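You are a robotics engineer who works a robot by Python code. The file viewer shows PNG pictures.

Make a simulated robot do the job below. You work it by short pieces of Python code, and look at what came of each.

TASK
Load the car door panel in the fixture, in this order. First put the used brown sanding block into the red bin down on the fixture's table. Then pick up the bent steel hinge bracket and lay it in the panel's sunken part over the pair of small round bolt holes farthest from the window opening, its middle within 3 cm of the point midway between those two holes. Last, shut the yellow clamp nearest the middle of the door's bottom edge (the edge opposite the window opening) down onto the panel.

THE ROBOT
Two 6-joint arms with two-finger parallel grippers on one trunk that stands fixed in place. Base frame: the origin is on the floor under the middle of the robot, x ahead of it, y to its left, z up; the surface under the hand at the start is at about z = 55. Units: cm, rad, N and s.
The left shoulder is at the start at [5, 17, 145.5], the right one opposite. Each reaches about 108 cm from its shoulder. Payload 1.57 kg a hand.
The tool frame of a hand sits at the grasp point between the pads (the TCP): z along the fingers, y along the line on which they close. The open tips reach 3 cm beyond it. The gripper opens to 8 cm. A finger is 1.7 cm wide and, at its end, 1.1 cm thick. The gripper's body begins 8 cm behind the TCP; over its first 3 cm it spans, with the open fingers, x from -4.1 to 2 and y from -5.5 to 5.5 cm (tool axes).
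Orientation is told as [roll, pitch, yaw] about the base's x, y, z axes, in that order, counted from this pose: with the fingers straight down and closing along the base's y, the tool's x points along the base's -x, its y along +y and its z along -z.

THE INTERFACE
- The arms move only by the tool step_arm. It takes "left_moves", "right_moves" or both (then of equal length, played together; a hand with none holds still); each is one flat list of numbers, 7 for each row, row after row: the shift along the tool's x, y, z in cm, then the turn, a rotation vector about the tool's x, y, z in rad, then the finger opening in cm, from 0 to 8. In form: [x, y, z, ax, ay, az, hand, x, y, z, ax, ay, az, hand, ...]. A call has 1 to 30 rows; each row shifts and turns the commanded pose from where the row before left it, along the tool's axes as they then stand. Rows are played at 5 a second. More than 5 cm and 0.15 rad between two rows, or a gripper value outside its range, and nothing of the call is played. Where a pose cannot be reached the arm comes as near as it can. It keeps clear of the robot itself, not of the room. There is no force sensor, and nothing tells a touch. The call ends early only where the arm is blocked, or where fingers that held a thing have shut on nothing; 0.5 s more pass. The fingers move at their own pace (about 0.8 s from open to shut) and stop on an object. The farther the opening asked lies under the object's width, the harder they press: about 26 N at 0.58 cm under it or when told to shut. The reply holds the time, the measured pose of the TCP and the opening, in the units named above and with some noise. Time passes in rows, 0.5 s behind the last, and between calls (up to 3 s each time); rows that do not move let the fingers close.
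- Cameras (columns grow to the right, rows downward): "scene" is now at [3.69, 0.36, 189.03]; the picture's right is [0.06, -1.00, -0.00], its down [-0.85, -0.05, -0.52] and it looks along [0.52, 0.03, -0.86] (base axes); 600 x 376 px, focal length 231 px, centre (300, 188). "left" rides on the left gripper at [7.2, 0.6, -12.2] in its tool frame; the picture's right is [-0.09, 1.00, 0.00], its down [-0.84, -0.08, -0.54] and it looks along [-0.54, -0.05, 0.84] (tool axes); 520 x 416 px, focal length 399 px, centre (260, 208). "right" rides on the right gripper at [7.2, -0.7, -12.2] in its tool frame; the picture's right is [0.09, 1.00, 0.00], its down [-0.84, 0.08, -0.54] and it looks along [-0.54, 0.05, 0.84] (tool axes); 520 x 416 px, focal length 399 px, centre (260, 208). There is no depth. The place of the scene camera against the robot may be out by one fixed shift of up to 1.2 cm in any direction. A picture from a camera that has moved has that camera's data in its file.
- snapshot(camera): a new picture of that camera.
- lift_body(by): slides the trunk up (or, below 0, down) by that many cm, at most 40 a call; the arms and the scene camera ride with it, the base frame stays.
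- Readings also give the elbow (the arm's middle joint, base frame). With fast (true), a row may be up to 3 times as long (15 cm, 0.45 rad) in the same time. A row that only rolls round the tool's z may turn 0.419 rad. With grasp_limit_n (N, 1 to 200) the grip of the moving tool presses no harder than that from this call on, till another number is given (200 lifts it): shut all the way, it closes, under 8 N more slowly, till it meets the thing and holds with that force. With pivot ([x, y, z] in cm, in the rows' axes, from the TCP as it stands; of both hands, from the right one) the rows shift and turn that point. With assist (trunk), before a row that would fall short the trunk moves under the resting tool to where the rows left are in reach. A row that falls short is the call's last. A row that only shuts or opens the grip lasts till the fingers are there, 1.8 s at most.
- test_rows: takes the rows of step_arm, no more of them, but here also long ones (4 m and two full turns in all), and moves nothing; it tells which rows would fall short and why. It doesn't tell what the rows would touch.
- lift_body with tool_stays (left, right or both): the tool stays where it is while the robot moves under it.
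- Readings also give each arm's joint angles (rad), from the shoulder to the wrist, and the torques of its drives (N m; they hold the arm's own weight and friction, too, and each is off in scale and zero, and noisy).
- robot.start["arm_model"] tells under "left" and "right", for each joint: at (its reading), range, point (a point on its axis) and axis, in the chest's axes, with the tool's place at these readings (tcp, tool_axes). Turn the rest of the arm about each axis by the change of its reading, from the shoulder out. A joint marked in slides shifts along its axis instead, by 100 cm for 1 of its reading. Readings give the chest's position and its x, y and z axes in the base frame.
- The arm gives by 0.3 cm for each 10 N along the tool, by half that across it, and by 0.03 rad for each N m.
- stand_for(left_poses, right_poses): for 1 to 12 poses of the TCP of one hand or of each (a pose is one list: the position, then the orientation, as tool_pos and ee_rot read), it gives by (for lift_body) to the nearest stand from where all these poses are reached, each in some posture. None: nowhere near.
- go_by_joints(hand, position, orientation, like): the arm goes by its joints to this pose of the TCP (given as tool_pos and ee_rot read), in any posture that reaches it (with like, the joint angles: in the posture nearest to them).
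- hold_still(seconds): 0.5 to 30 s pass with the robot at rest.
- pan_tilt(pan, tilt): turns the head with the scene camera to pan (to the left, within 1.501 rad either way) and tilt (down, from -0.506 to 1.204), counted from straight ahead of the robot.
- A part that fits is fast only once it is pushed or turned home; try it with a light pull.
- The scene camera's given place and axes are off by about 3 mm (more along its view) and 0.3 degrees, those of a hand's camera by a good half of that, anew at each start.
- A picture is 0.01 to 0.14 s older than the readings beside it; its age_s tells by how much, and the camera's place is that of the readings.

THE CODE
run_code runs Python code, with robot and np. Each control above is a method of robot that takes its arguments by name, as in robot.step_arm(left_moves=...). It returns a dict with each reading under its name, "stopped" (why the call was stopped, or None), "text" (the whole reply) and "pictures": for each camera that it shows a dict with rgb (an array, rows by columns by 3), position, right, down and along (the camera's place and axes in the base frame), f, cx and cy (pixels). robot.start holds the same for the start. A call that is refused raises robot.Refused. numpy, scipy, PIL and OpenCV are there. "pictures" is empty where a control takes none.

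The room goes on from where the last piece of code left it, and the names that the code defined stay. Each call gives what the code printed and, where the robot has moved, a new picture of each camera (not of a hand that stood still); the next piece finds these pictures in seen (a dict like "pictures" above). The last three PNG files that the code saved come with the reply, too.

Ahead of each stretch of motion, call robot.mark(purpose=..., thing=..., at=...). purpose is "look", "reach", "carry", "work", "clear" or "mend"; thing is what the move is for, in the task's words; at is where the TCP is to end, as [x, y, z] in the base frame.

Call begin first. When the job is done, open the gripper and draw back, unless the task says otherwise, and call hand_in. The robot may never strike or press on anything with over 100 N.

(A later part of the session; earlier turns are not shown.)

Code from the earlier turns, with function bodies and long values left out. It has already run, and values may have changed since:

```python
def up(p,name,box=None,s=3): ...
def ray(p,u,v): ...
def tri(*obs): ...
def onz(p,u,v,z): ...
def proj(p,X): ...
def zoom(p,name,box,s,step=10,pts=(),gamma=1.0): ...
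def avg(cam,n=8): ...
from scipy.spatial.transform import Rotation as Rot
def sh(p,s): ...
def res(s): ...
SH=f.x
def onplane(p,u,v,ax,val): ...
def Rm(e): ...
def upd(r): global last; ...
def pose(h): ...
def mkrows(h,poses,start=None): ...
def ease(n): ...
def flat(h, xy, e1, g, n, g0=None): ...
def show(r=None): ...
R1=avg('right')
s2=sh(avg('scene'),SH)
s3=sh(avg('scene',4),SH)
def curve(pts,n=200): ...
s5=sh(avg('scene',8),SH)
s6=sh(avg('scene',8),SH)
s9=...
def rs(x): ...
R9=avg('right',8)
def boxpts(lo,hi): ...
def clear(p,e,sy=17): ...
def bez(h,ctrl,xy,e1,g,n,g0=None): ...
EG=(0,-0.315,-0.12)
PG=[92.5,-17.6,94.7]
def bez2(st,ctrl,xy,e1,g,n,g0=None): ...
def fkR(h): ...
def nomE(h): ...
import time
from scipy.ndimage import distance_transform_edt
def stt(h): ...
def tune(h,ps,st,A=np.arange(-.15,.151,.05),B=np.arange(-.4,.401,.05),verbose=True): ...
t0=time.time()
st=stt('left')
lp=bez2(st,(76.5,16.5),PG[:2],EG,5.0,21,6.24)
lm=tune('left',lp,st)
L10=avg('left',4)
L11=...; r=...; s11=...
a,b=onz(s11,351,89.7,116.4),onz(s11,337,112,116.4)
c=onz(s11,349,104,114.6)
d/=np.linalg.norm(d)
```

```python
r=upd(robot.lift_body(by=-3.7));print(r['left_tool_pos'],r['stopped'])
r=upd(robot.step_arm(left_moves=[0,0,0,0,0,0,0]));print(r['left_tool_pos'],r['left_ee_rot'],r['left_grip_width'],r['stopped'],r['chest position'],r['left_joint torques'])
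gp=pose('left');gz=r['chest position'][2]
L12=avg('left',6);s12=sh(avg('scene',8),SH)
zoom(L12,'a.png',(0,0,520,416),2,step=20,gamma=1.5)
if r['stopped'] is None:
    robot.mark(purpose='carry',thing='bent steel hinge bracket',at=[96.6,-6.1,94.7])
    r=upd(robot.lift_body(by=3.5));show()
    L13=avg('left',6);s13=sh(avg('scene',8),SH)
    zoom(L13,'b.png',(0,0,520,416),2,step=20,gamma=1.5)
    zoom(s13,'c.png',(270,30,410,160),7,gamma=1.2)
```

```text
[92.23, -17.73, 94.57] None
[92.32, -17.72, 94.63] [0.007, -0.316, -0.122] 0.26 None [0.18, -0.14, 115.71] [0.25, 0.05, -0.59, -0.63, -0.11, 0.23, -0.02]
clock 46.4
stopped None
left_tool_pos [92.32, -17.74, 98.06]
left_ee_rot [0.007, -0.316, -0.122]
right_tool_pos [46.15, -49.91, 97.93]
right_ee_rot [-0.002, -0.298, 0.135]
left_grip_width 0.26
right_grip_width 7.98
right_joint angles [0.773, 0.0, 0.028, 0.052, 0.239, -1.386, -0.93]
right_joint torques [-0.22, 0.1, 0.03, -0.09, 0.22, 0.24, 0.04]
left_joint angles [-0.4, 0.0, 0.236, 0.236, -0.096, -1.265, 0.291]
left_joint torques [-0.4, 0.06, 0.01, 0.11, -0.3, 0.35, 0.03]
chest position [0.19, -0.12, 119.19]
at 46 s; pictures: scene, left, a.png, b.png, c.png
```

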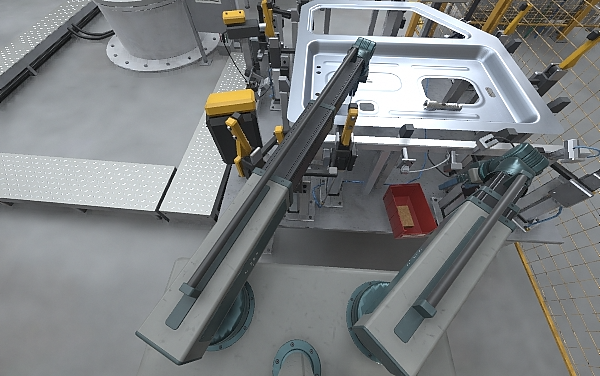

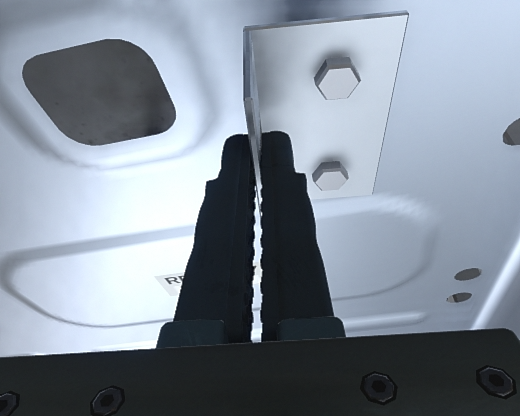

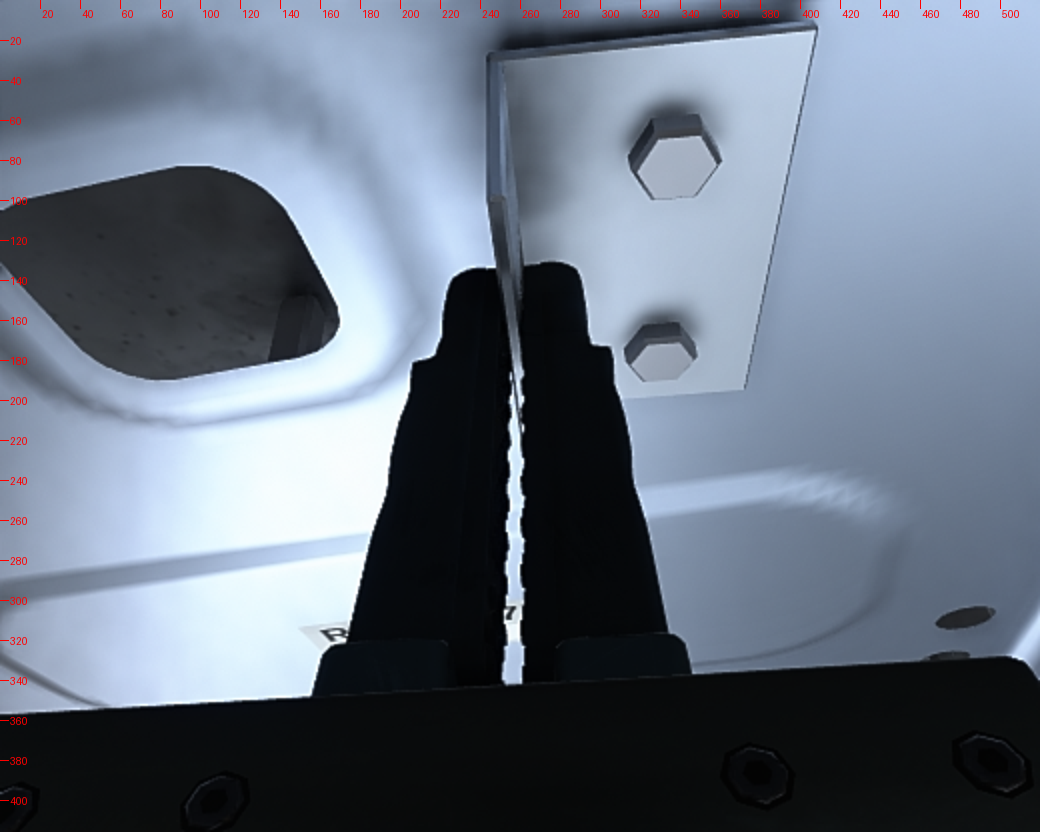

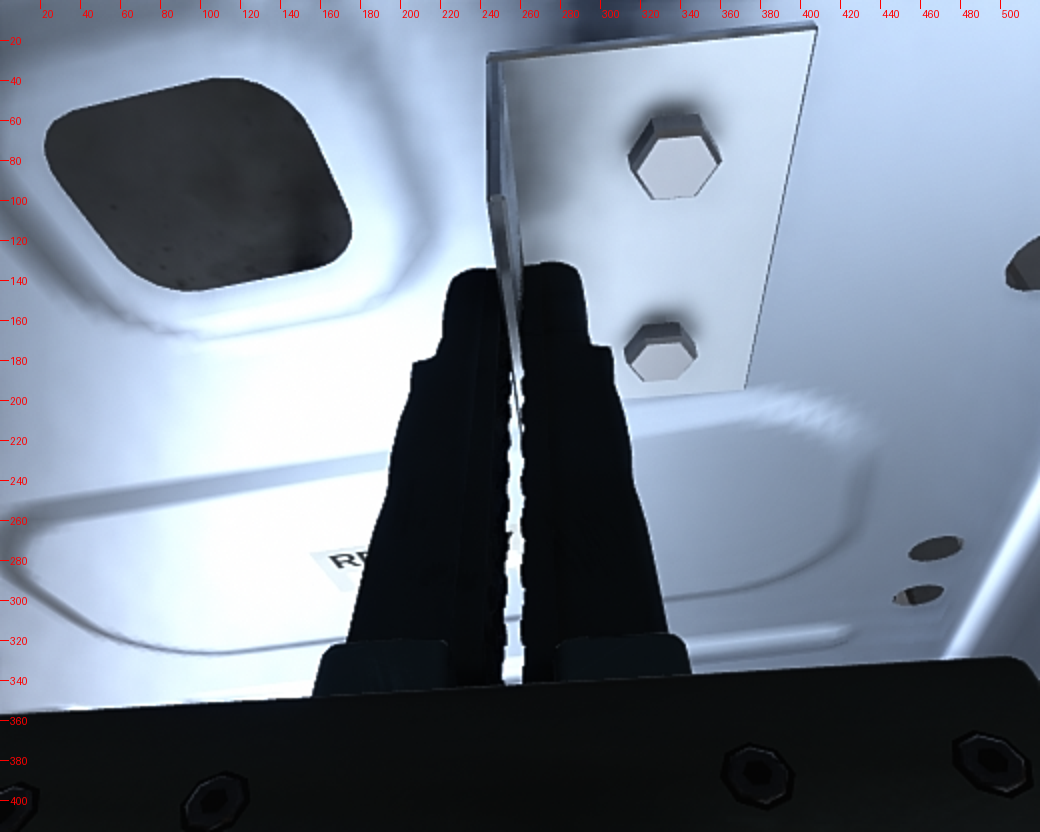

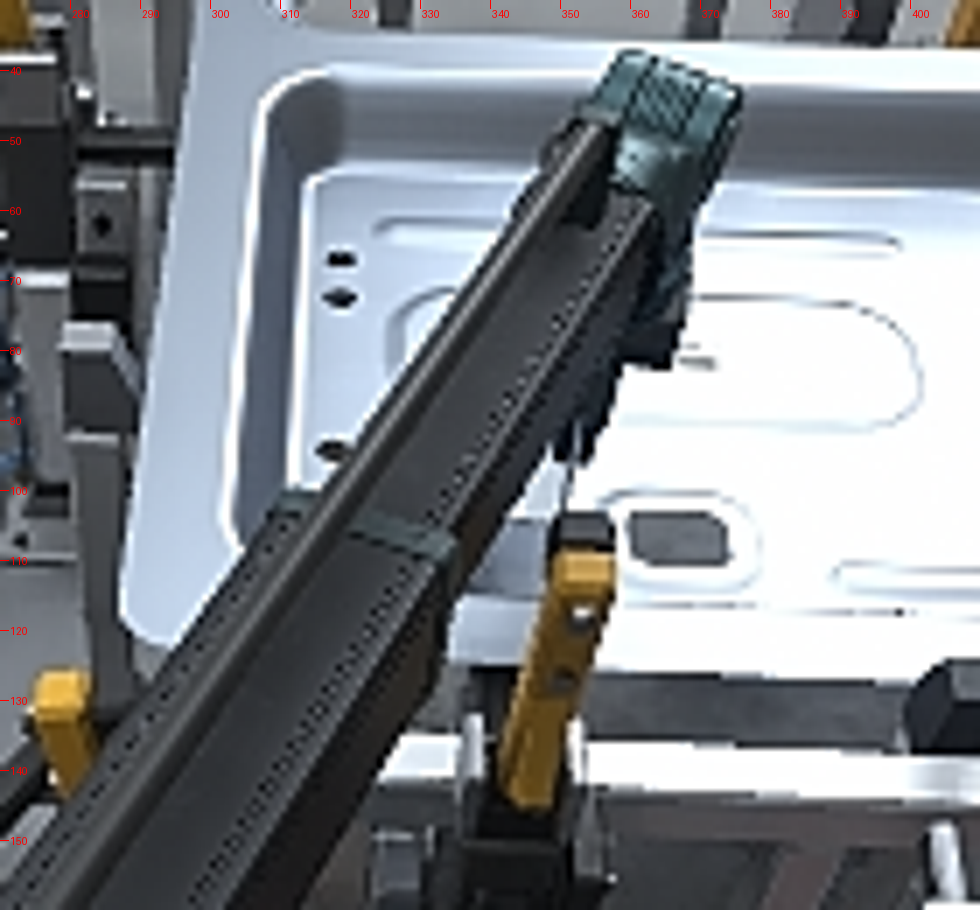

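```python
c0,c1,c2=[onz(L12,u,v,89.42) for u,v in [(243.5,29.5),(408.5,14),(372.5,194)]]
mid=(c0+c2)/2;yaw=np.arctan2(*(c2-c1)[[1,0]]);print(c0,c1,c2,mid,yaw)
pg=np.mean([gp[0][:2],pose('left')[0][:2],[92.23,-17.73]],0)
off=Rot.from_euler('z',-yaw).apply(np.r_[mid[:2]-pg,0]);print('offset',off)
PT=np.array([98.35,-3.45])-off[:2];ET=(0,EG[1],EG[2]-yaw);print(PT,ET,clear([*PT,94.65],ET))
ct=onz(s11,335,107.5,119.33+3.0);print('collar',ct,onplane(s11,332,127,0,ct[0]-.8))
st=(pose('left')[0],np.array(EG,float));lp=bez2(st,(st[0][:2]+PT)/2,PT,ET,0.0,8)
lm=tune('left',lp,st,A=np.arange(-.15,.151,.05),B=np.arange(-.3,.301,.05))
```

```text
[ 89.14 -17.46  89.42] [ 89.93 -11.46  89.42] [ 99.89 -12.68  89.42] [ 94.515 -15.07   89.42 ] -0.12188281169689781
offset [1.88508763 2.91078505 0.        ]
[96.46491237 -6.36078505] (0, -0.315, np.float64(0.0018828116968978154)) (array([ 89.6,  -6.4, 115.6]), np.float64(87.9), {'c1': 9.32, 'c2': 0.67, 'c3': 9.28})
collar [ 51.41  -6.34 122.33] [ 50.61  -6.27 116.37]
.............
.............
.............
.............
.............
.............
.............
at 46 s; pictures: scene
```

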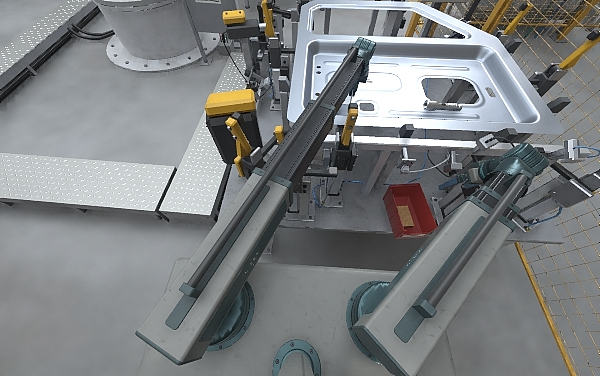

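```python
print(robot.test_rows(left_moves=mkrows('left',lp,st))['text'])
print(robot.test_rows(left_moves=[0]*7)['text'])
for dz in (-.8,-.6,-.4,-.3,-.2,.2,.3,.4,.6,.8):
    print(dz,robot.test_rows(left_moves=mkrows('left',[(p+[0,0,dz],e,g) for p,e,g in lp],st))['text'][:170])
```

```text
left hand would fall short: row 8 (row 8: joint 2, 3 at its end (1 is at the shoulder); short by 0.9 cm and 0.017 rad; no clear posture reaches the last pose from here; with assist the robot looks for a place from which the rows are in reach)
every row is in reach
-0.8 left hand would fall short: row 1, 8 (row 1: joint 2, 3 at its end (1 is at the shoulder); short by 1.0 cm and 0.0 rad; no clear posture reaches the last pose from here; 
-0.6 left hand would fall short: row 1, 8 (row 1: joint 2, 3 at its end (1 is at the shoulder); short by 0.8 cm and 0.0 rad; no clear posture reaches the last pose from here; 
-0.4 left hand would fall short: row 1, 8 (row 1: joint 2, 3 at its end (1 is at the shoulder); short by 0.6 cm and 0.0 rad; no clear posture reaches the last pose from here; 
-0.3 left hand would fall short: row 1, 8 (row 1: joint 2, 3 at its end (1 is at the shoulder); short by 0.5 cm and 0.0 rad; no clear posture reaches the last pose from here; 
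-0.2 left hand would fall short: row 5 (row 5: joint 2, 3 at its end (1 is at the shoulder); short by 1.0 cm and 0.017 rad; no clear posture reaches the last pose from here; w
0.2 left hand would fall short: row 7 (row 7: joint 2, 3 at its end (1 is at the shoulder); short by 0.8 cm and 0.017 rad; no clear posture reaches the last pose from here; w
0.3 left hand would fall short: row 1, 8 (row 1: joint 2, 3 at its end (1 is at the shoulder); short by 0.6 cm and 0.0 rad; no clear posture reaches the last pose from here; 
0.4 left hand would fall short: row 1, 8 (row 1: joint 2, 3 at its end (1 is at the shoulder); short by 0.7 cm and 0.0 rad; no clear posture reaches the last pose from here; 
0.6 left hand would fall short: row 1, 8 (row 1: joint 2, 3 at its end (1 is at the shoulder); short by 0.8 cm and 0.0 rad; no clear posture reaches the last pose from here; 
0.8 left hand would fall short: row 1, 8 (row 1: joint 2, 3 at its end (1 is at the shoulder); short by 1.1 cm and 0.0 rad; no clear posture reaches the last pose from here;
at 46 s; pictures: scene
```

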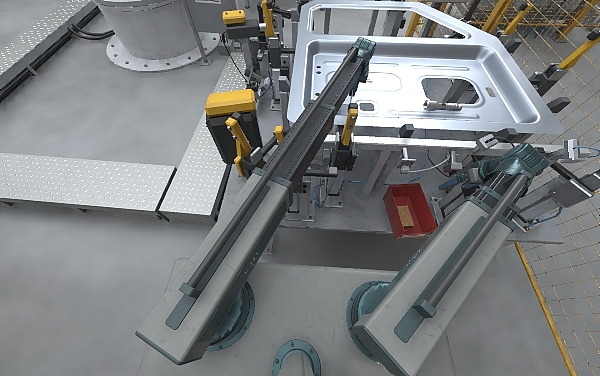

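```python
PT=np.array([96.0,-6.45]);ET=(0,-0.335,0.0);print(clear([*PT,94.65],ET))
lp=bez2(st,(st[0][:2]+PT)/2,PT,ET,0.0,8)
lm=tune('left',lp,st,A=np.arange(-.15,.151,.05),B=np.arange(-.3,.301,.05))
if lm is not None:
    robot.mark(purpose='carry',thing='bent steel hinge bracket',at=[96.0,-6.45,94.7])
    r=upd(robot.step_arm(left_moves=lm));show();print('out of reach' in r['text'])
    L14=avg('left',6);s14=sh(avg('scene',8),SH)
    zoom(L14,'b.png',(0,0,520,416),2,step=20,gamma=1.5)
    zoom(s14,'c.png',(240,30,380,160),7,gamma=1.0)
    dz=r['chest position'][2]-gz+0.14
    print([onz(L14,u,v,89.42+dz+k) for u,v,k in [(243.5,29.5,-.06),(408.5,14,-.06),(372.5,194,.14)]])
```

```text
(array([ 88.8,  -6.4, 115.4]), np.float64(87.1), {'c1': 9.09, 'c2': 0.53, 'c3': 9.43})
..#########..
.##########..
.###########.
.##########..
.##########..
.##########..
.##########..
dz 0.0 -0.05 margin 4.0
clock 48.4
stopped None
left_tool_pos [95.91, -6.42, 98.32]
left_ee_rot [0.003, -0.337, -0.007]
right_tool_pos [46.12, -49.89, 97.96]
right_ee_rot [-0.002, -0.3, 0.135]
left_grip_width 0.26
right_grip_width 7.98
right_joint angles [0.773, 0.0, 0.028, 0.052, 0.239, -1.386, -0.932]
right_joint torques [0.1, 0.09, -0.13, -0.3, 0.19, 0.17, 0.02]
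left_joint angles [-0.272, 0.0, 0.234, 0.234, -0.096, -1.244, 0.283]
left_joint torques [-0.6, 0.06, 0.21, 0.09, -0.24, 0.49, 0.01]
chest position [0.19, -0.08, 119.2]
False
[array([92.74, -6.69, 92.99]), array([92.82, -0.62, 92.99]), array([102.9 ,  -0.68,  93.19])]
at 48 s; pictures: scene, left, b.png, c.png
```

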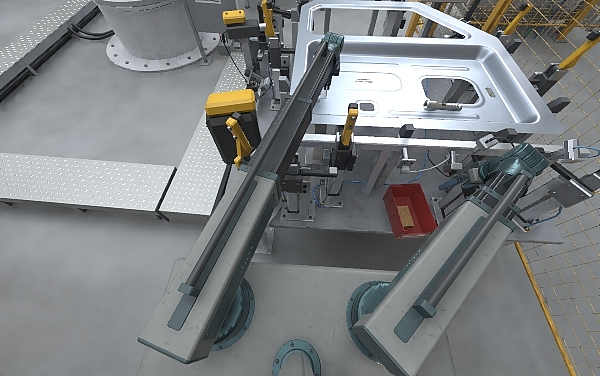

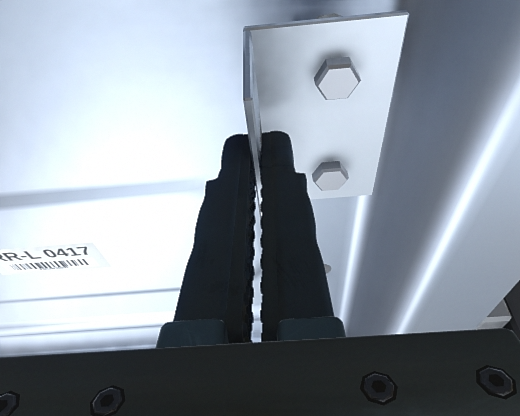

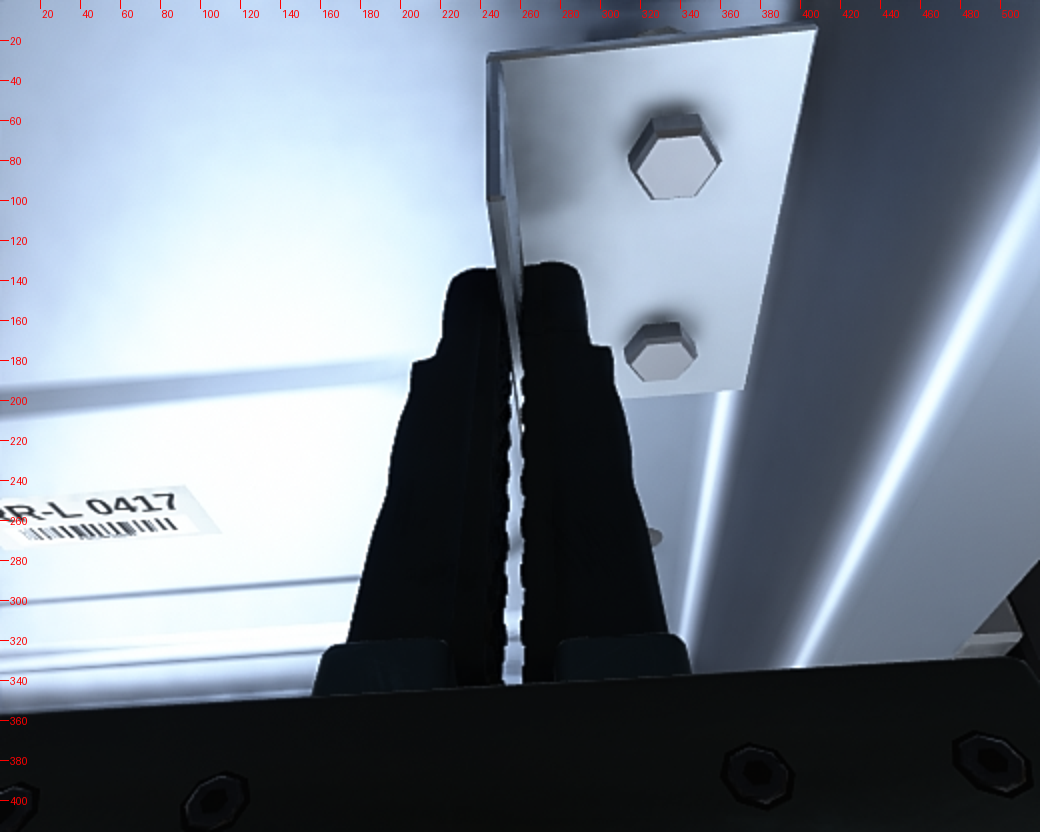

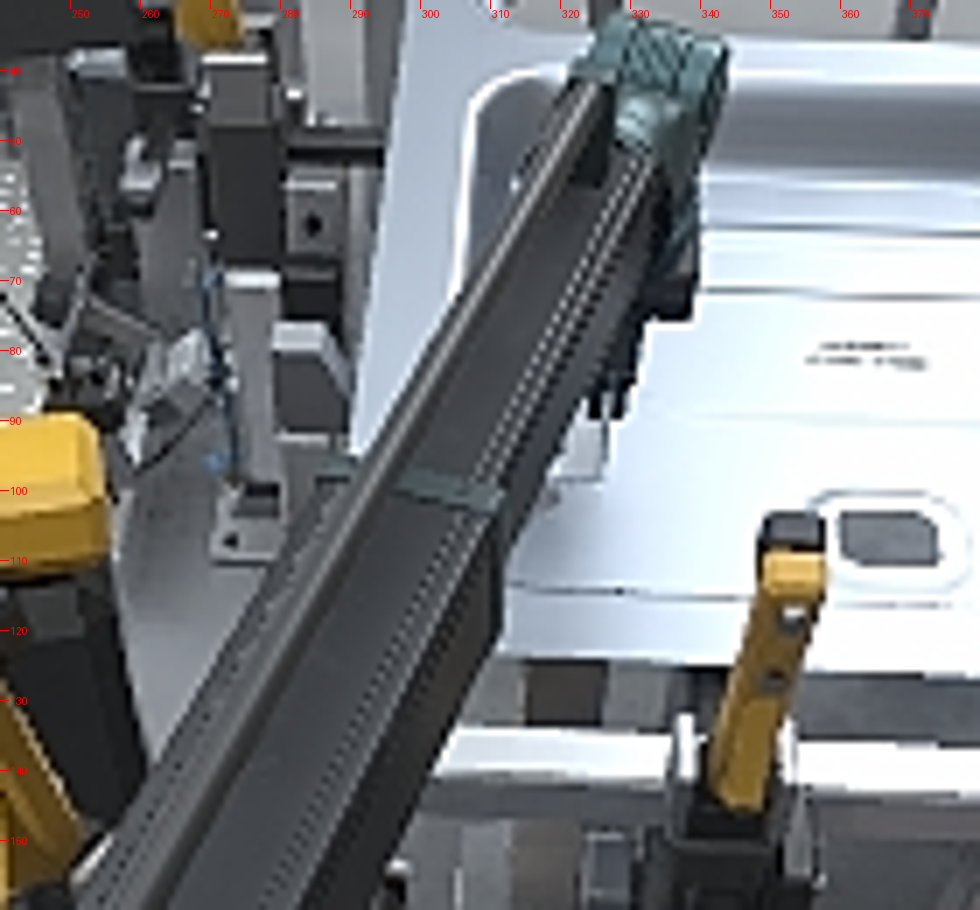

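```python
r=upd(robot.lift_body(by=-3.55));print(r['left_tool_pos'],r['left_ee_rot'],r['stopped'],r['chest position'],r['left_joint torques'])
L15=avg('left',4);zoom(L15,'a.png',(0,0,520,416),1.6,step=40,gamma=1.5)
if r['stopped'] is None:
    robot.mark(purpose='clear',thing='bent steel hinge bracket',at=[96.0,-6.45,107.2])
    r=upd(robot.step_arm(left_moves=[0,0,0,0,0,0,3.0]));print(r['left_grip_width'],r['stopped'])
    L16=avg('left',4);zoom(L16,'b.png',(0,0,520,416),2,step=20,gamma=1.5)
    r=upd(robot.lift_body(by=128-r['chest position'][2]));show()
    L17=avg('left',6);s17=sh(avg('scene',8),SH)
    zoom(L17,'c.png',(0,0,520,416),2,step=20,gamma=1.5)
print('bolts',tri((s5,377.4,24),(s2,352.8,119.7),(s3,357,104),(s9,343.5,153)),tri((s5,371.8,43.3),(s2,350,128),(s3,353.8,114.3)))
print('on y',[onplane(s5,u,v,1,-13.03) for u,v in [(379.2,15.5),(377.4,24),(371.8,43.3),(370.2,49.7),(362.7,78)]])
print('rib start',tri((s5,370.2,49.7),(s2,349,130.7),(s9,340.5,161)))
print('cheek',tri((s5,351.5,62.5),(s6,362,10),(s2,338,133),(s9,333,160)),tri((s5,352.5,73.5),(s6,363.5,18.5),(s2,338.5,141.5),(s9,333,168)))
print('body top rear',tri((s5,359,89.5),(s6,370.5,41.5),(s2,343.5,151.5)))
```

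```text
[95.87, -6.45, 94.73] [0.005, -0.337, -0.007] None [0.25, -0.17, 115.71] [-0.24, 0.05, -1.02, 0.19, -0.21, 0.36, -0.02]
2.97 None
clock 52.4
stopped None
left_tool_pos [96.07, -6.54, 107.01]
left_ee_rot [0.005, -0.337, -0.009]
right_tool_pos [46.04, -49.81, 106.8]
right_ee_rot [-0.002, -0.3, 0.135]
left_grip_width 2.97
right_grip_width 7.98
right_joint angles [0.773, 0.0, 0.028, 0.052, 0.239, -1.388, -0.932]
right_joint torques [0.59, 0.09, -0.09, -0.45, 0.27, 0.23, -0.02]
left_joint angles [-0.274, 0.0, 0.234, 0.234, -0.096, -1.246, 0.283]
left_joint torques [-0.12, 0.07, -0.43, -0.39, -0.11, 0.32, 0.02]
chest position [0.22, -0.17, 127.74]
bolts (array([ 58.58, -13.09, 112.35]), [0.13, 0.05, 0.1, 0.24]) (array([ 59.25, -13.14, 108.1 ]), [0.08, 0.09, 0.03])
on y [array([ 58.08, -13.03, 114.08]), array([ 57.76, -13.03, 112.68]), array([ 58.41, -13.03, 108.52]), array([ 58.4 , -13.03, 107.12]), array([ 58.8 , -13.03,  99.8 ])]
rib start (array([ 59.31, -12.94, 106.73]), [0.29, 0.12, 0.32])
cheek (array([ 65.21, -10.51,  99.73]), [0.27, 0.18, 0.06, 0.12]) (array([ 61.05, -10.56,  99.56]), [0.05, 0.05, 0.06, 0.04])
body top rear (array([ 60.09, -13.04,  95.44]), [0.08, 0.04, 0.04])
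at 52 s; pictures: scene, right, left, a.png, b.png, c.png
```

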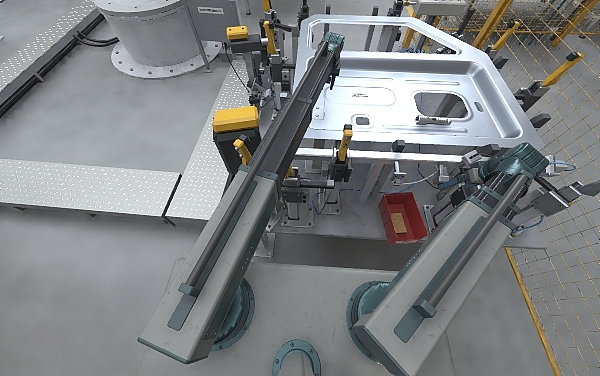

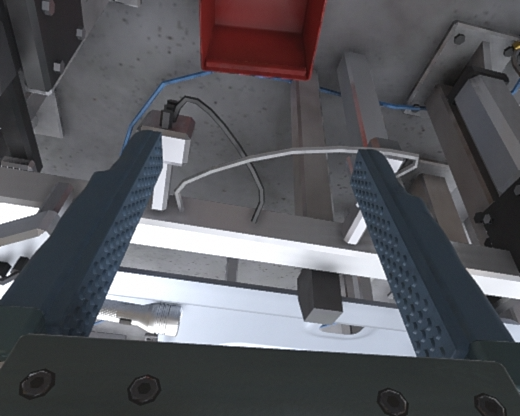

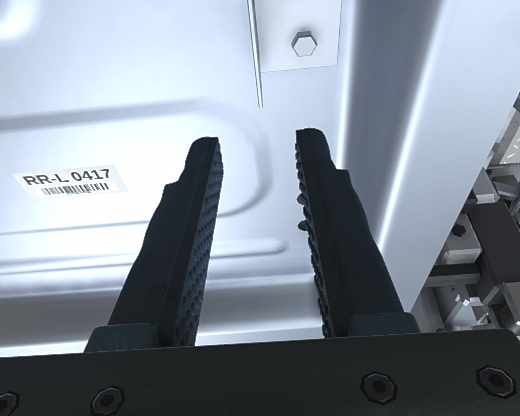

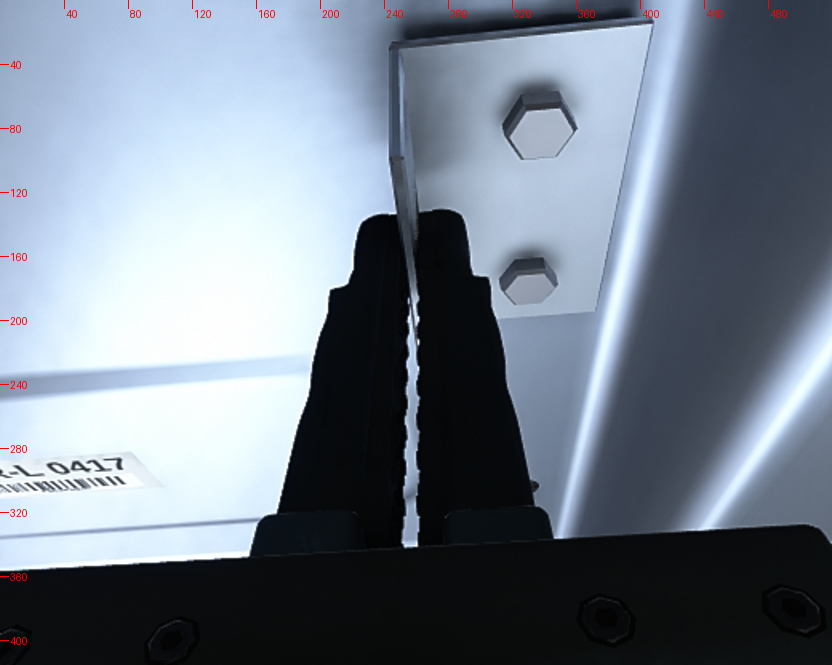

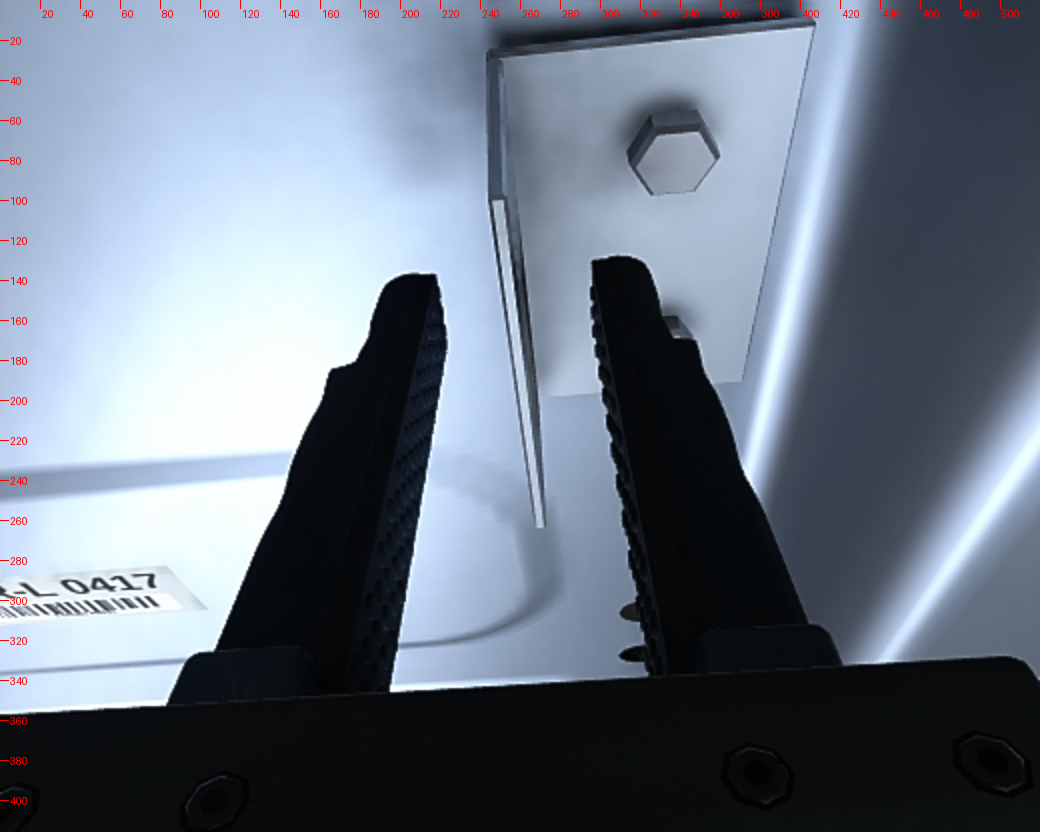

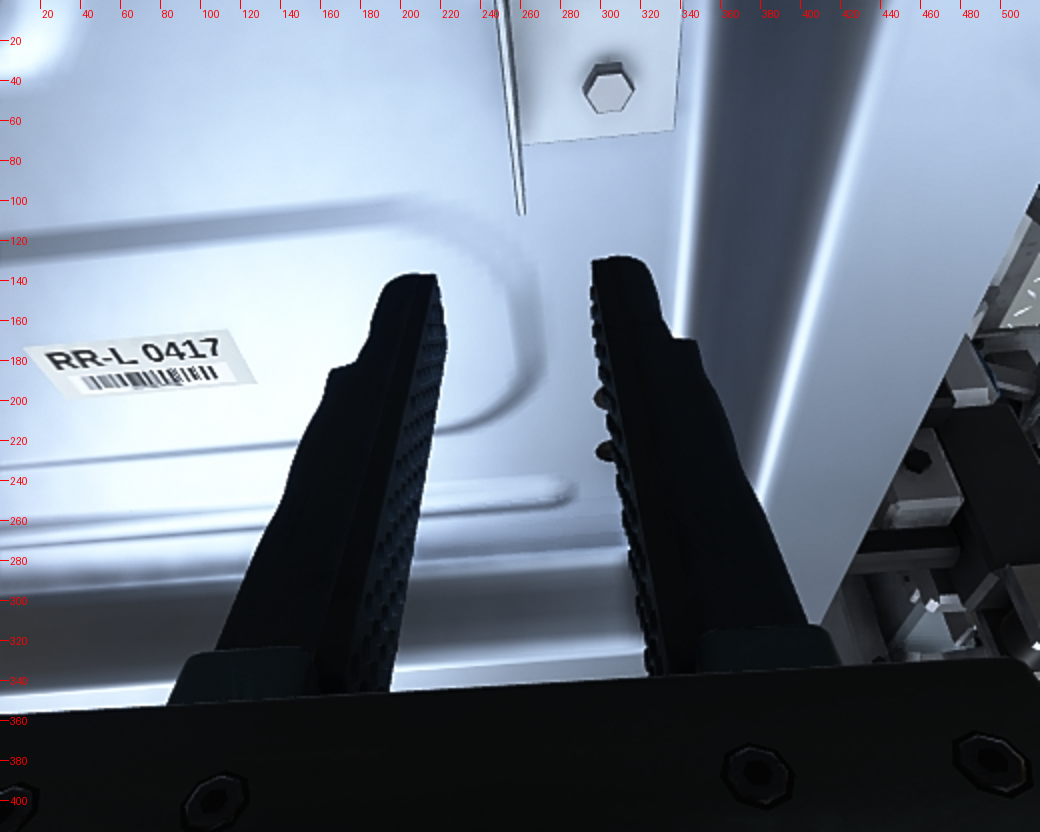

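```python
c0,c2=onz(L16,243.5,28,89.42),onz(L16,371.5,190,89.42);print('bracket middle',(c0+c2)/2)
from scipy.interpolate import CubicSpline
st=(pose('left')[0],np.array(ET,float));WZ=(st[0]-22*Rm(st[1])[:,2])[2];print(WZ)
def tippose(x,y,th): return (np.array([x-3*np.sin(th),y,WZ-22*np.cos(th)]),np.array([0,-th,0]))
TH0=np.arccos((WZ-109.6)/25)
tip0=st[0]+3*Rm(st[1])[:,2]
K=np.array([[tip0[0],tip0[1],.335],[82,-5.2,.50],[67,-5.6,.655],[59,-8.0,.72],[56.4,-10.8,.745],[56.3,-13.0,TH0]])
d=np.r_[0,np.cumsum(np.linalg.norm(np.diff(K[:,:2],axis=0),axis=1))];cs=CubicSpline(d/d[-1],K,bc_type='natural')
lp=[(*tippose(*cs(s)),max(0,3-6*s)) for s in ease(15)]
for p,e,g in lp: print(np.round(p,1),np.round(e,2),clear(p,e)[:2])
lm=tune('left',lp,st,A=np.arange(-.15,.151,.05),B=np.arange(-.35,.351,.05))
if lm is not None:
    robot.mark(purpose='reach',thing='yellow clamp',at=np.round(lp[-1][0],1).tolist())
    r=upd(robot.step_arm(left_moves=lm));show();print('out of reach' in r['text'])
    L18=avg('left',6);s18=sh(avg('scene',8),SH)
    zoom(L18,'b.png',(0,0,520,416),2.5,step=20,gamma=0.8)
    zoom(s18,'c.png',(280,70,440,200),7,gamma=1.0)
```

```text
bracket middle [97.83  -3.785 89.42 ]
127.78702681191815
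[ 94.9  -6.4 107.1] [ 0.   -0.35  0.  ] (array([ 87.4,  -6.4, 127.8]), np.float64(85.7))
[ 92.9  -6.2 107.3] [ 0.   -0.37  0.  ] (array([ 85. ,  -6.2, 127.8]), np.float64(83.4))
[ 90.2  -5.9 107.5] [ 0.  -0.4  0. ] (array([ 81.7,  -5.9, 127.8]), np.float64(80.2))
[ 87.   -5.6 107.8] [ 0.   -0.43  0.  ] (array([ 77.8,  -5.6, 127.8]), np.float64(76.4))
[ 83.4  -5.4 108.2] [ 0.   -0.47  0.  ] (array([ 73.4,  -5.4, 127.8]), np.float64(72.1))
[ 79.4  -5.2 108.6] [ 0.   -0.51  0.  ] (array([ 68.7,  -5.2, 127.8]), np.float64(67.5))
[ 75.3  -5.1 109.1] [ 0.   -0.56  0.  ] (array([ 63.7,  -5.1, 127.8]), np.float64(62.8))
[ 71.1  -5.1 109.6] [ 0.  -0.6  0. ] (array([ 58.7,  -5.1, 127.8]), np.float64(58.2))
[ 67.   -5.4 110.1] [ 0.   -0.64  0.  ] (array([ 53.9,  -5.4, 127.8]), np.float64(53.9))
[ 63.1  -5.9 110.6] [ 0.   -0.67  0.  ] (array([ 49.4,  -5.9, 127.8]), np.float64(50.1))
[ 59.7  -6.8 111. ] [ 0.  -0.7  0. ] (array([ 45.5,  -6.8, 127.8]), np.float64(47.0))
[ 56.7  -8.2 111.3] [ 0.   -0.72  0.  ] (array([ 42.2,  -8.2, 127.8]), np.float64(45.0))
[ 54.7 -10.  111.5] [ 0.   -0.74  0.  ] (array([ 39.9, -10. , 127.8]), np.float64(44.2))
[ 54.2 -11.8 111.7] [ 0.   -0.75  0.  ] (array([ 39.2, -11.8, 127.8]), np.float64(44.8))
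[ 54.2 -13.  111.8] [ 0.   -0.76  0.  ] (array([ 39.1, -13. , 127.8]), np.float64(45.5))
........#######
.......########
........#######
.......########
.......########
.......########
.......########
dz 0.0 0.2 margin 4.0
clock 56.5
stopped None
left_tool_pos [54.08, -12.99, 111.91]
left_ee_rot [-0.002, -0.758, -0.001]
right_tool_pos [46.08, -49.86, 106.8]
right_ee_rot [-0.002, -0.3, 0.135]
left_grip_width 0.0
right_grip_width 7.98
right_joint angles [0.773, 0.0, 0.028, 0.052, 0.239, -1.388, -0.93]
right_joint torques [0.06, 0.09, -0.19, -0.33, 0.21, 0.16, 0.01]
left_joint angles [-0.721, 0.0, 0.026, 0.026, -0.557, -1.026, 0.88]
left_joint torques [0.33, 0.02, -0.35, -0.32, -0.39, 0.45, -0.04]
chest position [0.13, -0.1, 127.84]
False
at 57 s; pictures: scene, left, b.png, c.png
```

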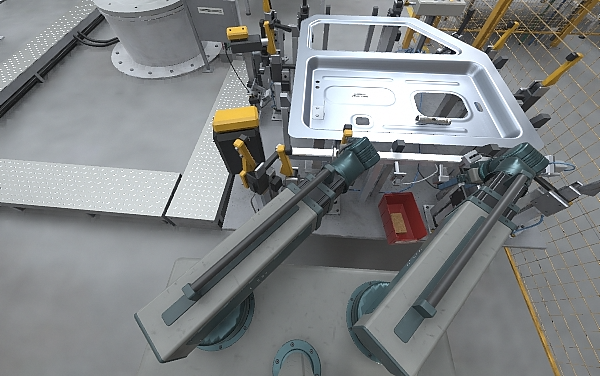

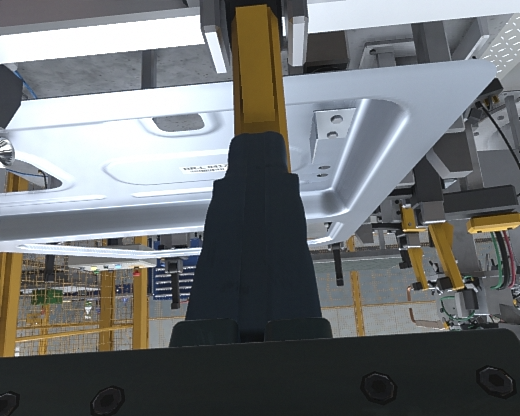

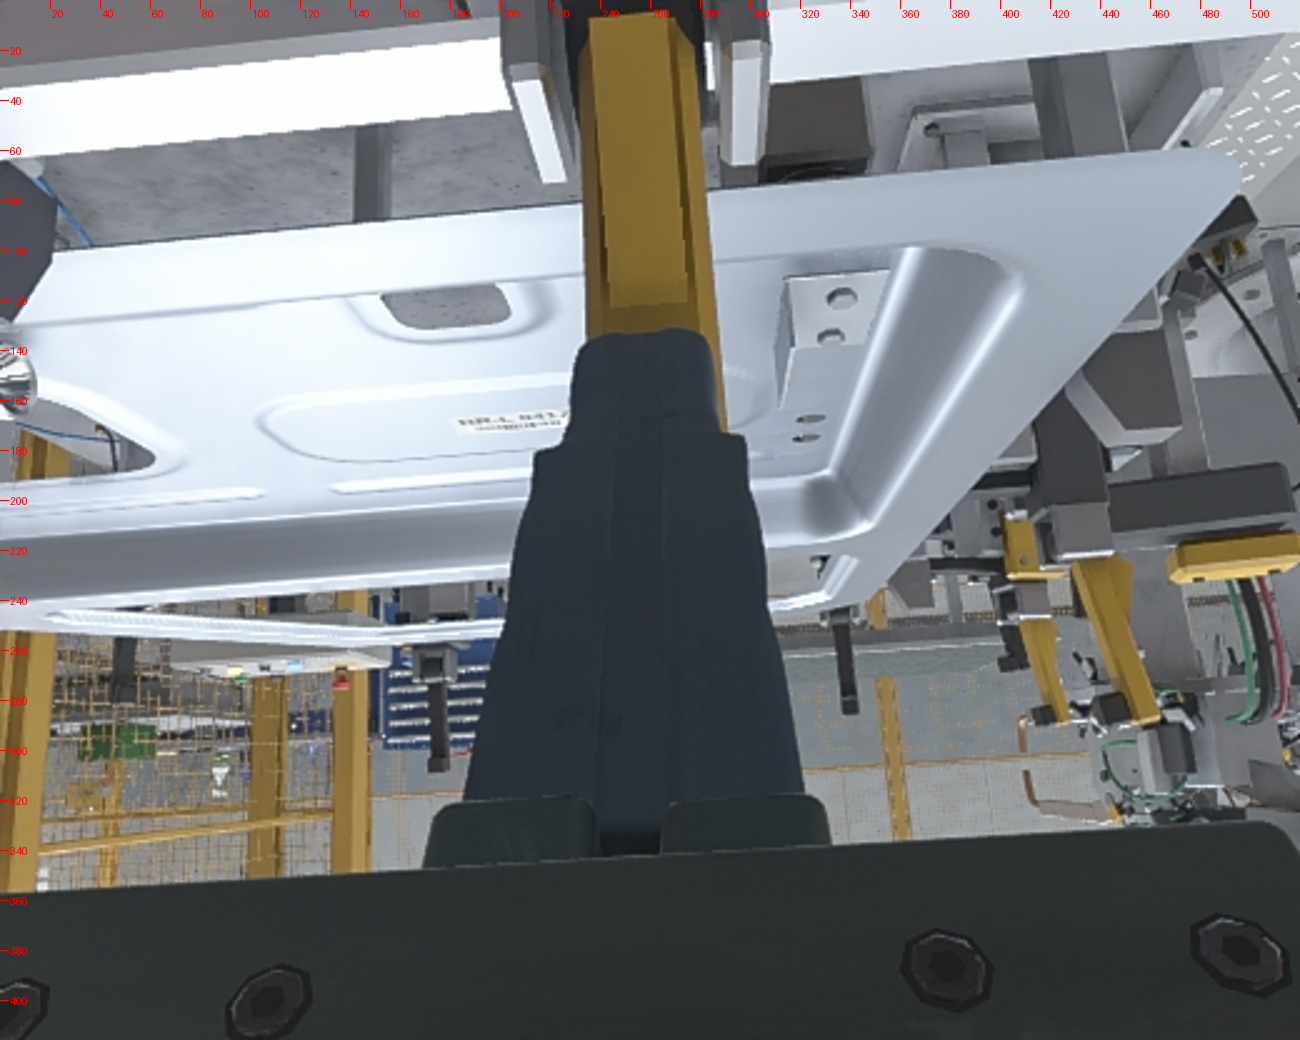

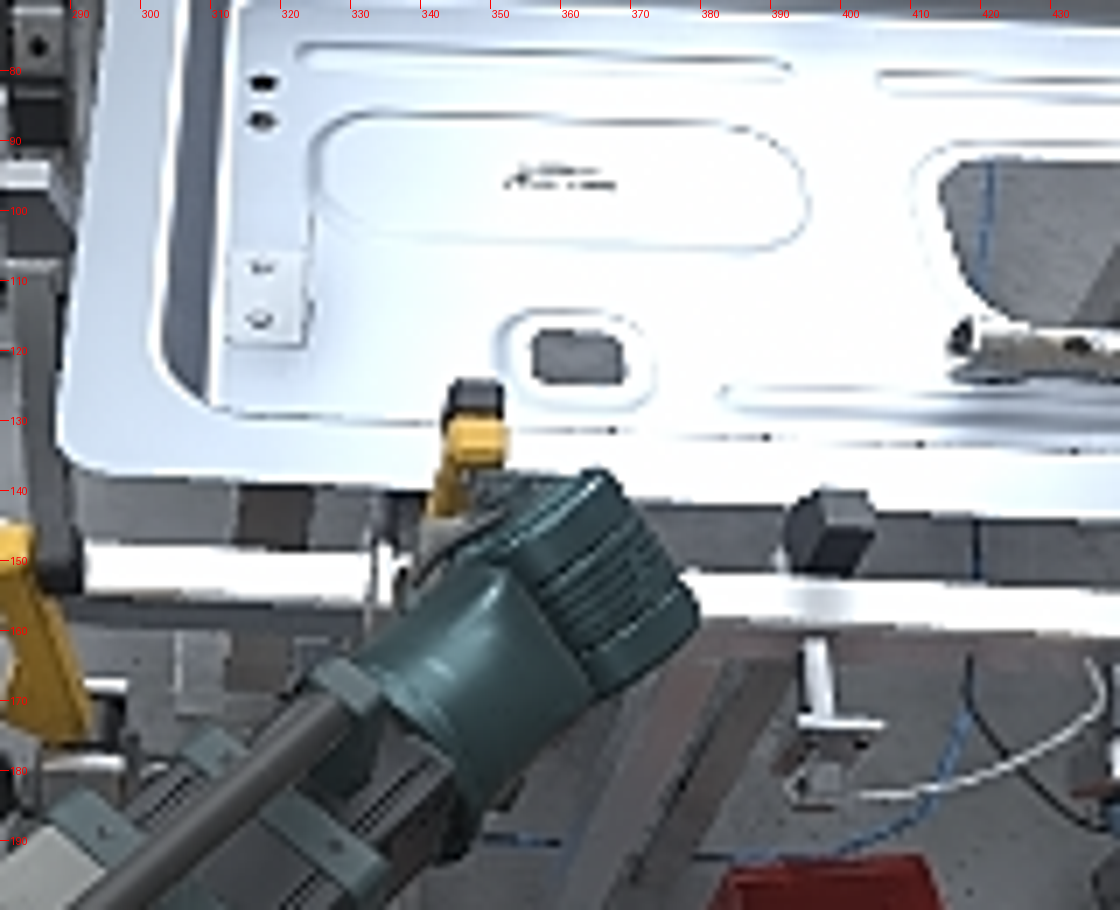

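```python
print('rib start',tri((L18,259,122),(s5,370.2,49.7),(s2,349,130.7)),'root',tri((L18,252,6),(s5,362.7,78),(s2,346,146.3)))
print('cheek',tri((L18,298.5,17),(s5,352.5,73.5),(s9,333,168)),tri((L18,296,66),(s5,351.5,62.5),(s9,333,160)),onz(L18,210,32,99.6),onz(L18,221,73,99.6))
PV=np.array([63.1,97.6]);YC=-13.0
def arcpose(al,rho=13.2):
    al=np.radians(al);C=PV+rho*np.array([np.cos(al),np.sin(al)])+1.2*np.array([-np.sin(al),np.cos(al)])
    th=.6
    for i in range(40):
        T=C-.85*np.array([np.cos(th),np.sin(th)]);th=.5*th+.5*np.arccos(min(1,(WZ-T[1])/25))
    return tippose(T[0],YC,th)
for a in (102.7,97,90,70,50,30,22,20): print(a,np.round(np.r_[arcpose(a)[0],arcpose(a)[1][1]],2))
cmd=(lp[-1][0],lp[-1][1])
p1=arcpose(97.5)
lq=[(cmd[0]+(p1[0]-cmd[0])*s,cmd[1]+(p1[1]-cmd[1])*s,0) for s in (.3,.6,.8,1)]
lm=tune('left',lq,cmd,A=np.arange(-.15,.151,.05),B=np.arange(-.25,.251,.05))
if lm is not None:
    robot.mark(purpose='work',thing='yellow clamp',at=[74,-13,101.8])
    r=upd(robot.step_arm(left_moves=lm));show();print('out of reach' in r['text'])
    cmd=p1
    L19=avg('left',6);s19=sh(avg('scene',8),SH)
    zoom(L19,'b.png',(130,0,390,208),4,step=20,gamma=0.8)
    zoom(s19,'c.png',(280,70,440,200),7,gamma=1.0)
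```

```text
rib start (array([ 59.56, -13.14, 106.58]), [0.04, 0.16, 0.12]) root (array([ 58.81, -13.06,  99.92]), [0.21, 0.12, 0.12])
cheek (array([ 60.89, -10.52,  99.6 ]), [0.12, 0.04, 0.09]) (array([ 64.8 , -10.49, 100.21]), [0.06, 0.13, 0.07]) [ 61.29 -15.75  99.6 ] [ 65.68 -15.8   99.6 ]
102.7 [ 56.35 -13.   111.81  -0.76]
97 [ 57.59 -13.   112.1   -0.78]
90 [ 59.17 -13.   112.31  -0.79]
70 [ 63.79 -13.   111.98  -0.77]
50 [ 68.16 -13.   110.34  -0.66]
30 [ 71.95 -13.   107.64  -0.41]
22 [ 73.37 -13.   106.38  -0.23]
20 [ 73.78 -13.   106.07  -0.16]
.##########
.##########
.##########
.##########
.##########
.##########
.##########
dz 0.0 -0.0 margin 4.0
clock 57.8
stopped None
left_tool_pos [57.06, -12.89, 112.11]
left_ee_rot [0.003, -0.775, -0.007]
right_tool_pos [46.03, -49.87, 106.82]
right_ee_rot [-0.002, -0.3, 0.135]
left_grip_width 0.0
right_grip_width 7.98
right_joint angles [0.773, 0.0, 0.028, 0.052, 0.239, -1.386, -0.93]
right_joint torques [-0.35, 0.1, 0.11, 0.03, 0.19, 0.17, 0.02]
left_joint angles [-0.681, 0.0, 0.037, 0.037, -0.552, -0.995, 0.845]
left_joint torques [1.95, 0.05, 4.93, 5.41, -1.38, 1.0, 0.03]
chest position [0.04, -0.12, 127.96]
False
at 58 s; pictures: scene, left, b.png, c.png
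```

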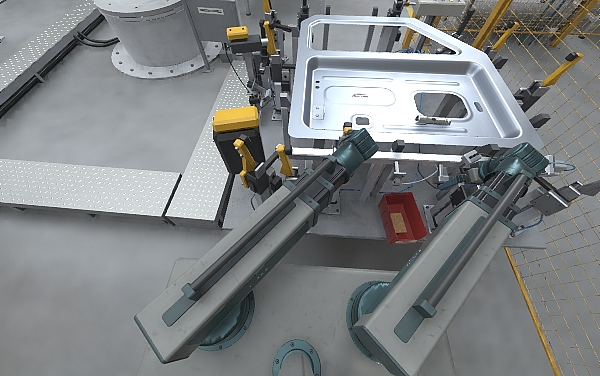

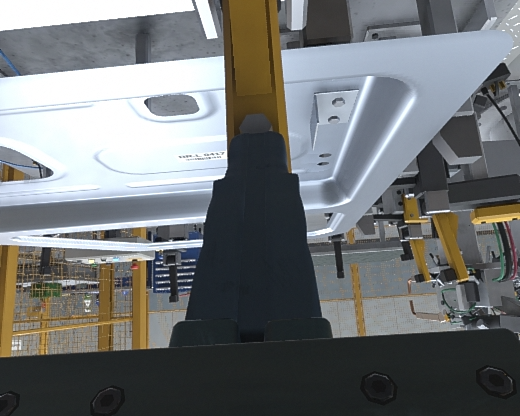

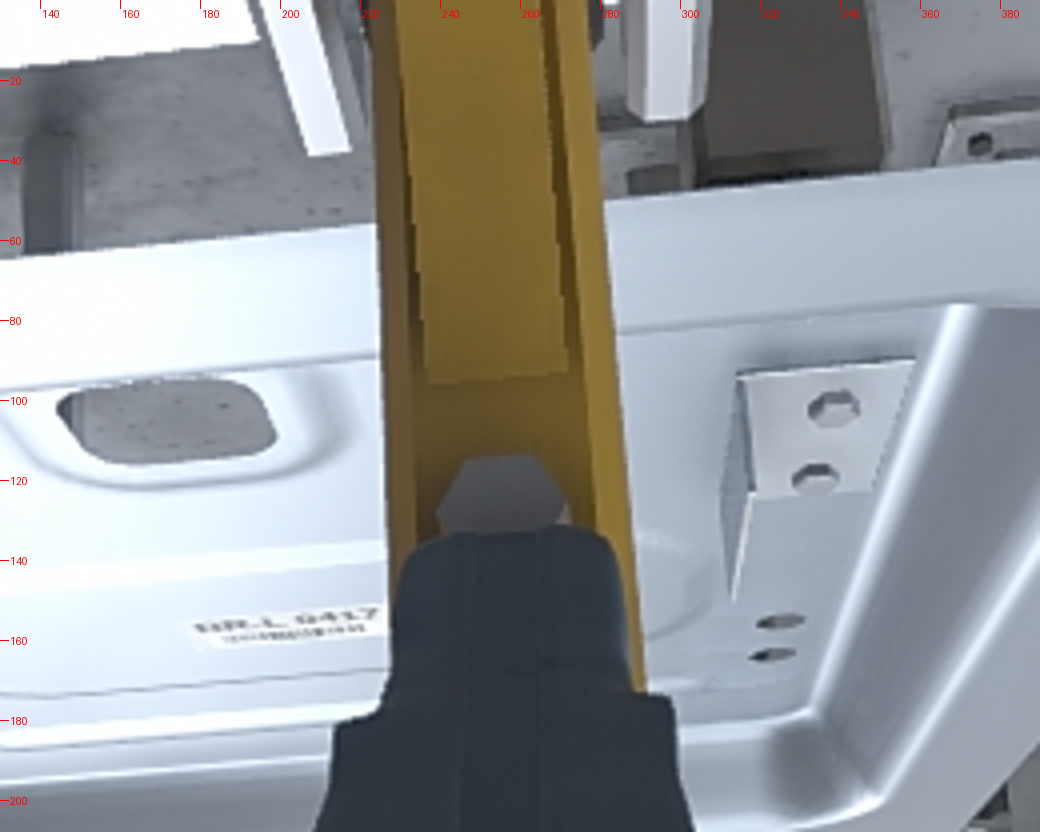

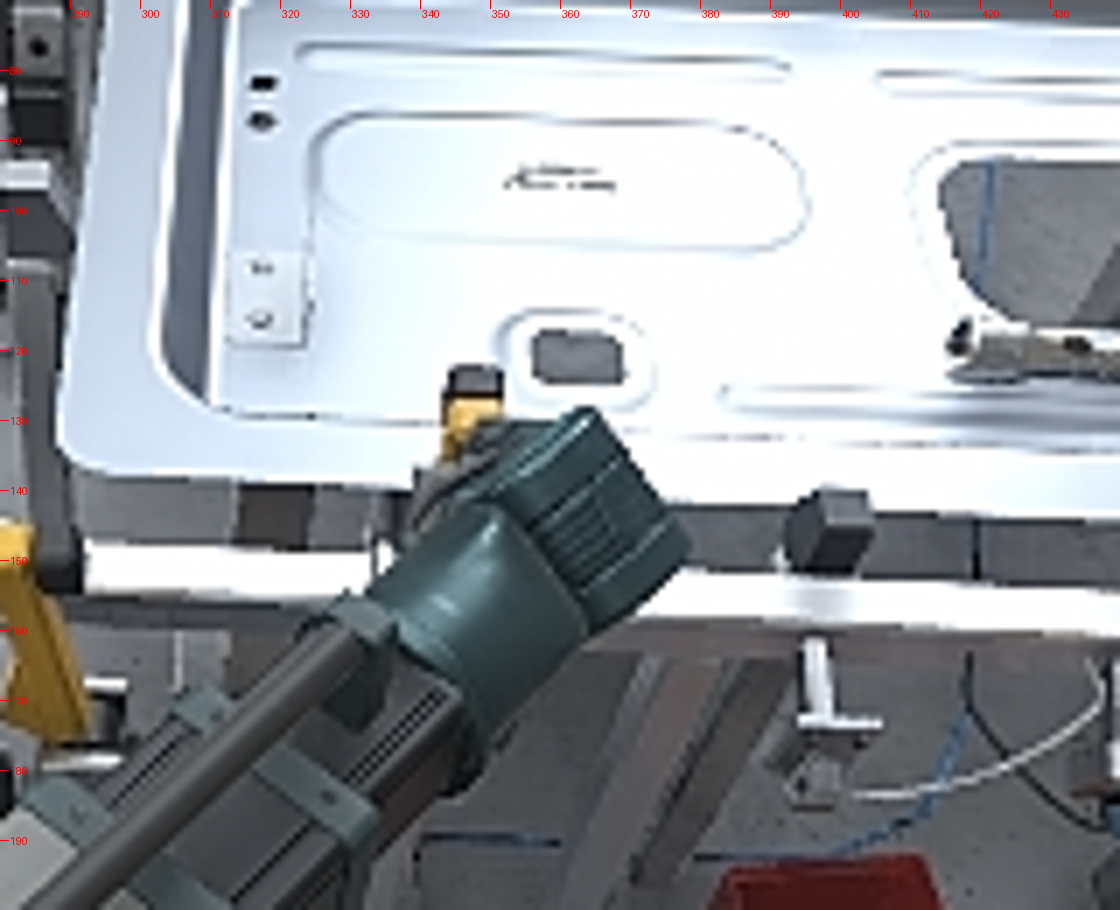

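```python
YC=-13.1
lq=[(*arcpose(a),0) for a in (94,89,83,76,69,62,55,48,42,36.5,32,28,25,22.7,21.2,20.5)]
lm=tune('left',lq,cmd,A=np.arange(-.15,.151,.05),B=np.arange(-.3,.301,.05))
if lm is not None:
    r=upd(robot.step_arm(left_moves=lm));show();print('out of reach' in r['text'],lq[-1])
    cmd=lq[-1][:2]
    L20=avg('left',6);s20=sh(avg('scene',8),SH)
    zoom(L20,'b.png',(100,0,420,300),3.5,step=20,gamma=0.8)
    zoom(s20,'c.png',(280,70,440,200),7,gamma=1.0)
```

```text
....#######..
..#########..
..#########..
.##########..
..#########..
.##########..
###########..
dz 0.0 -0.0 margin 4.0
clock 61.5
stopped None
left_tool_pos [73.72, -13.05, 106.23]
left_ee_rot [0.003, -0.185, -0.004]
right_tool_pos [46.08, -49.87, 106.78]
right_ee_rot [-0.002, -0.3, 0.135]
left_grip_width 0.0
right_grip_width 7.98
right_joint angles [0.773, 0.0, 0.028, 0.052, 0.239, -1.386, -0.93]
right_joint torques [-0.09, 0.09, 0.12, -0.33, 0.21, 0.17, 0.01]
left_joint angles [-0.433, 0.0, 0.155, 0.155, -0.08, -1.403, 0.438]
left_joint torques [0.34, 0.06, 1.05, 1.21, -0.35, 0.28, 0.02]
chest position [-0.04, -0.14, 127.84]
False (array([ 73.66855621, -13.1       , 106.14516118]), array([ 0.        , -0.18068312,  0.        ]), 0)
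at 61 s; pictures: scene, left, b.png, c.png
```

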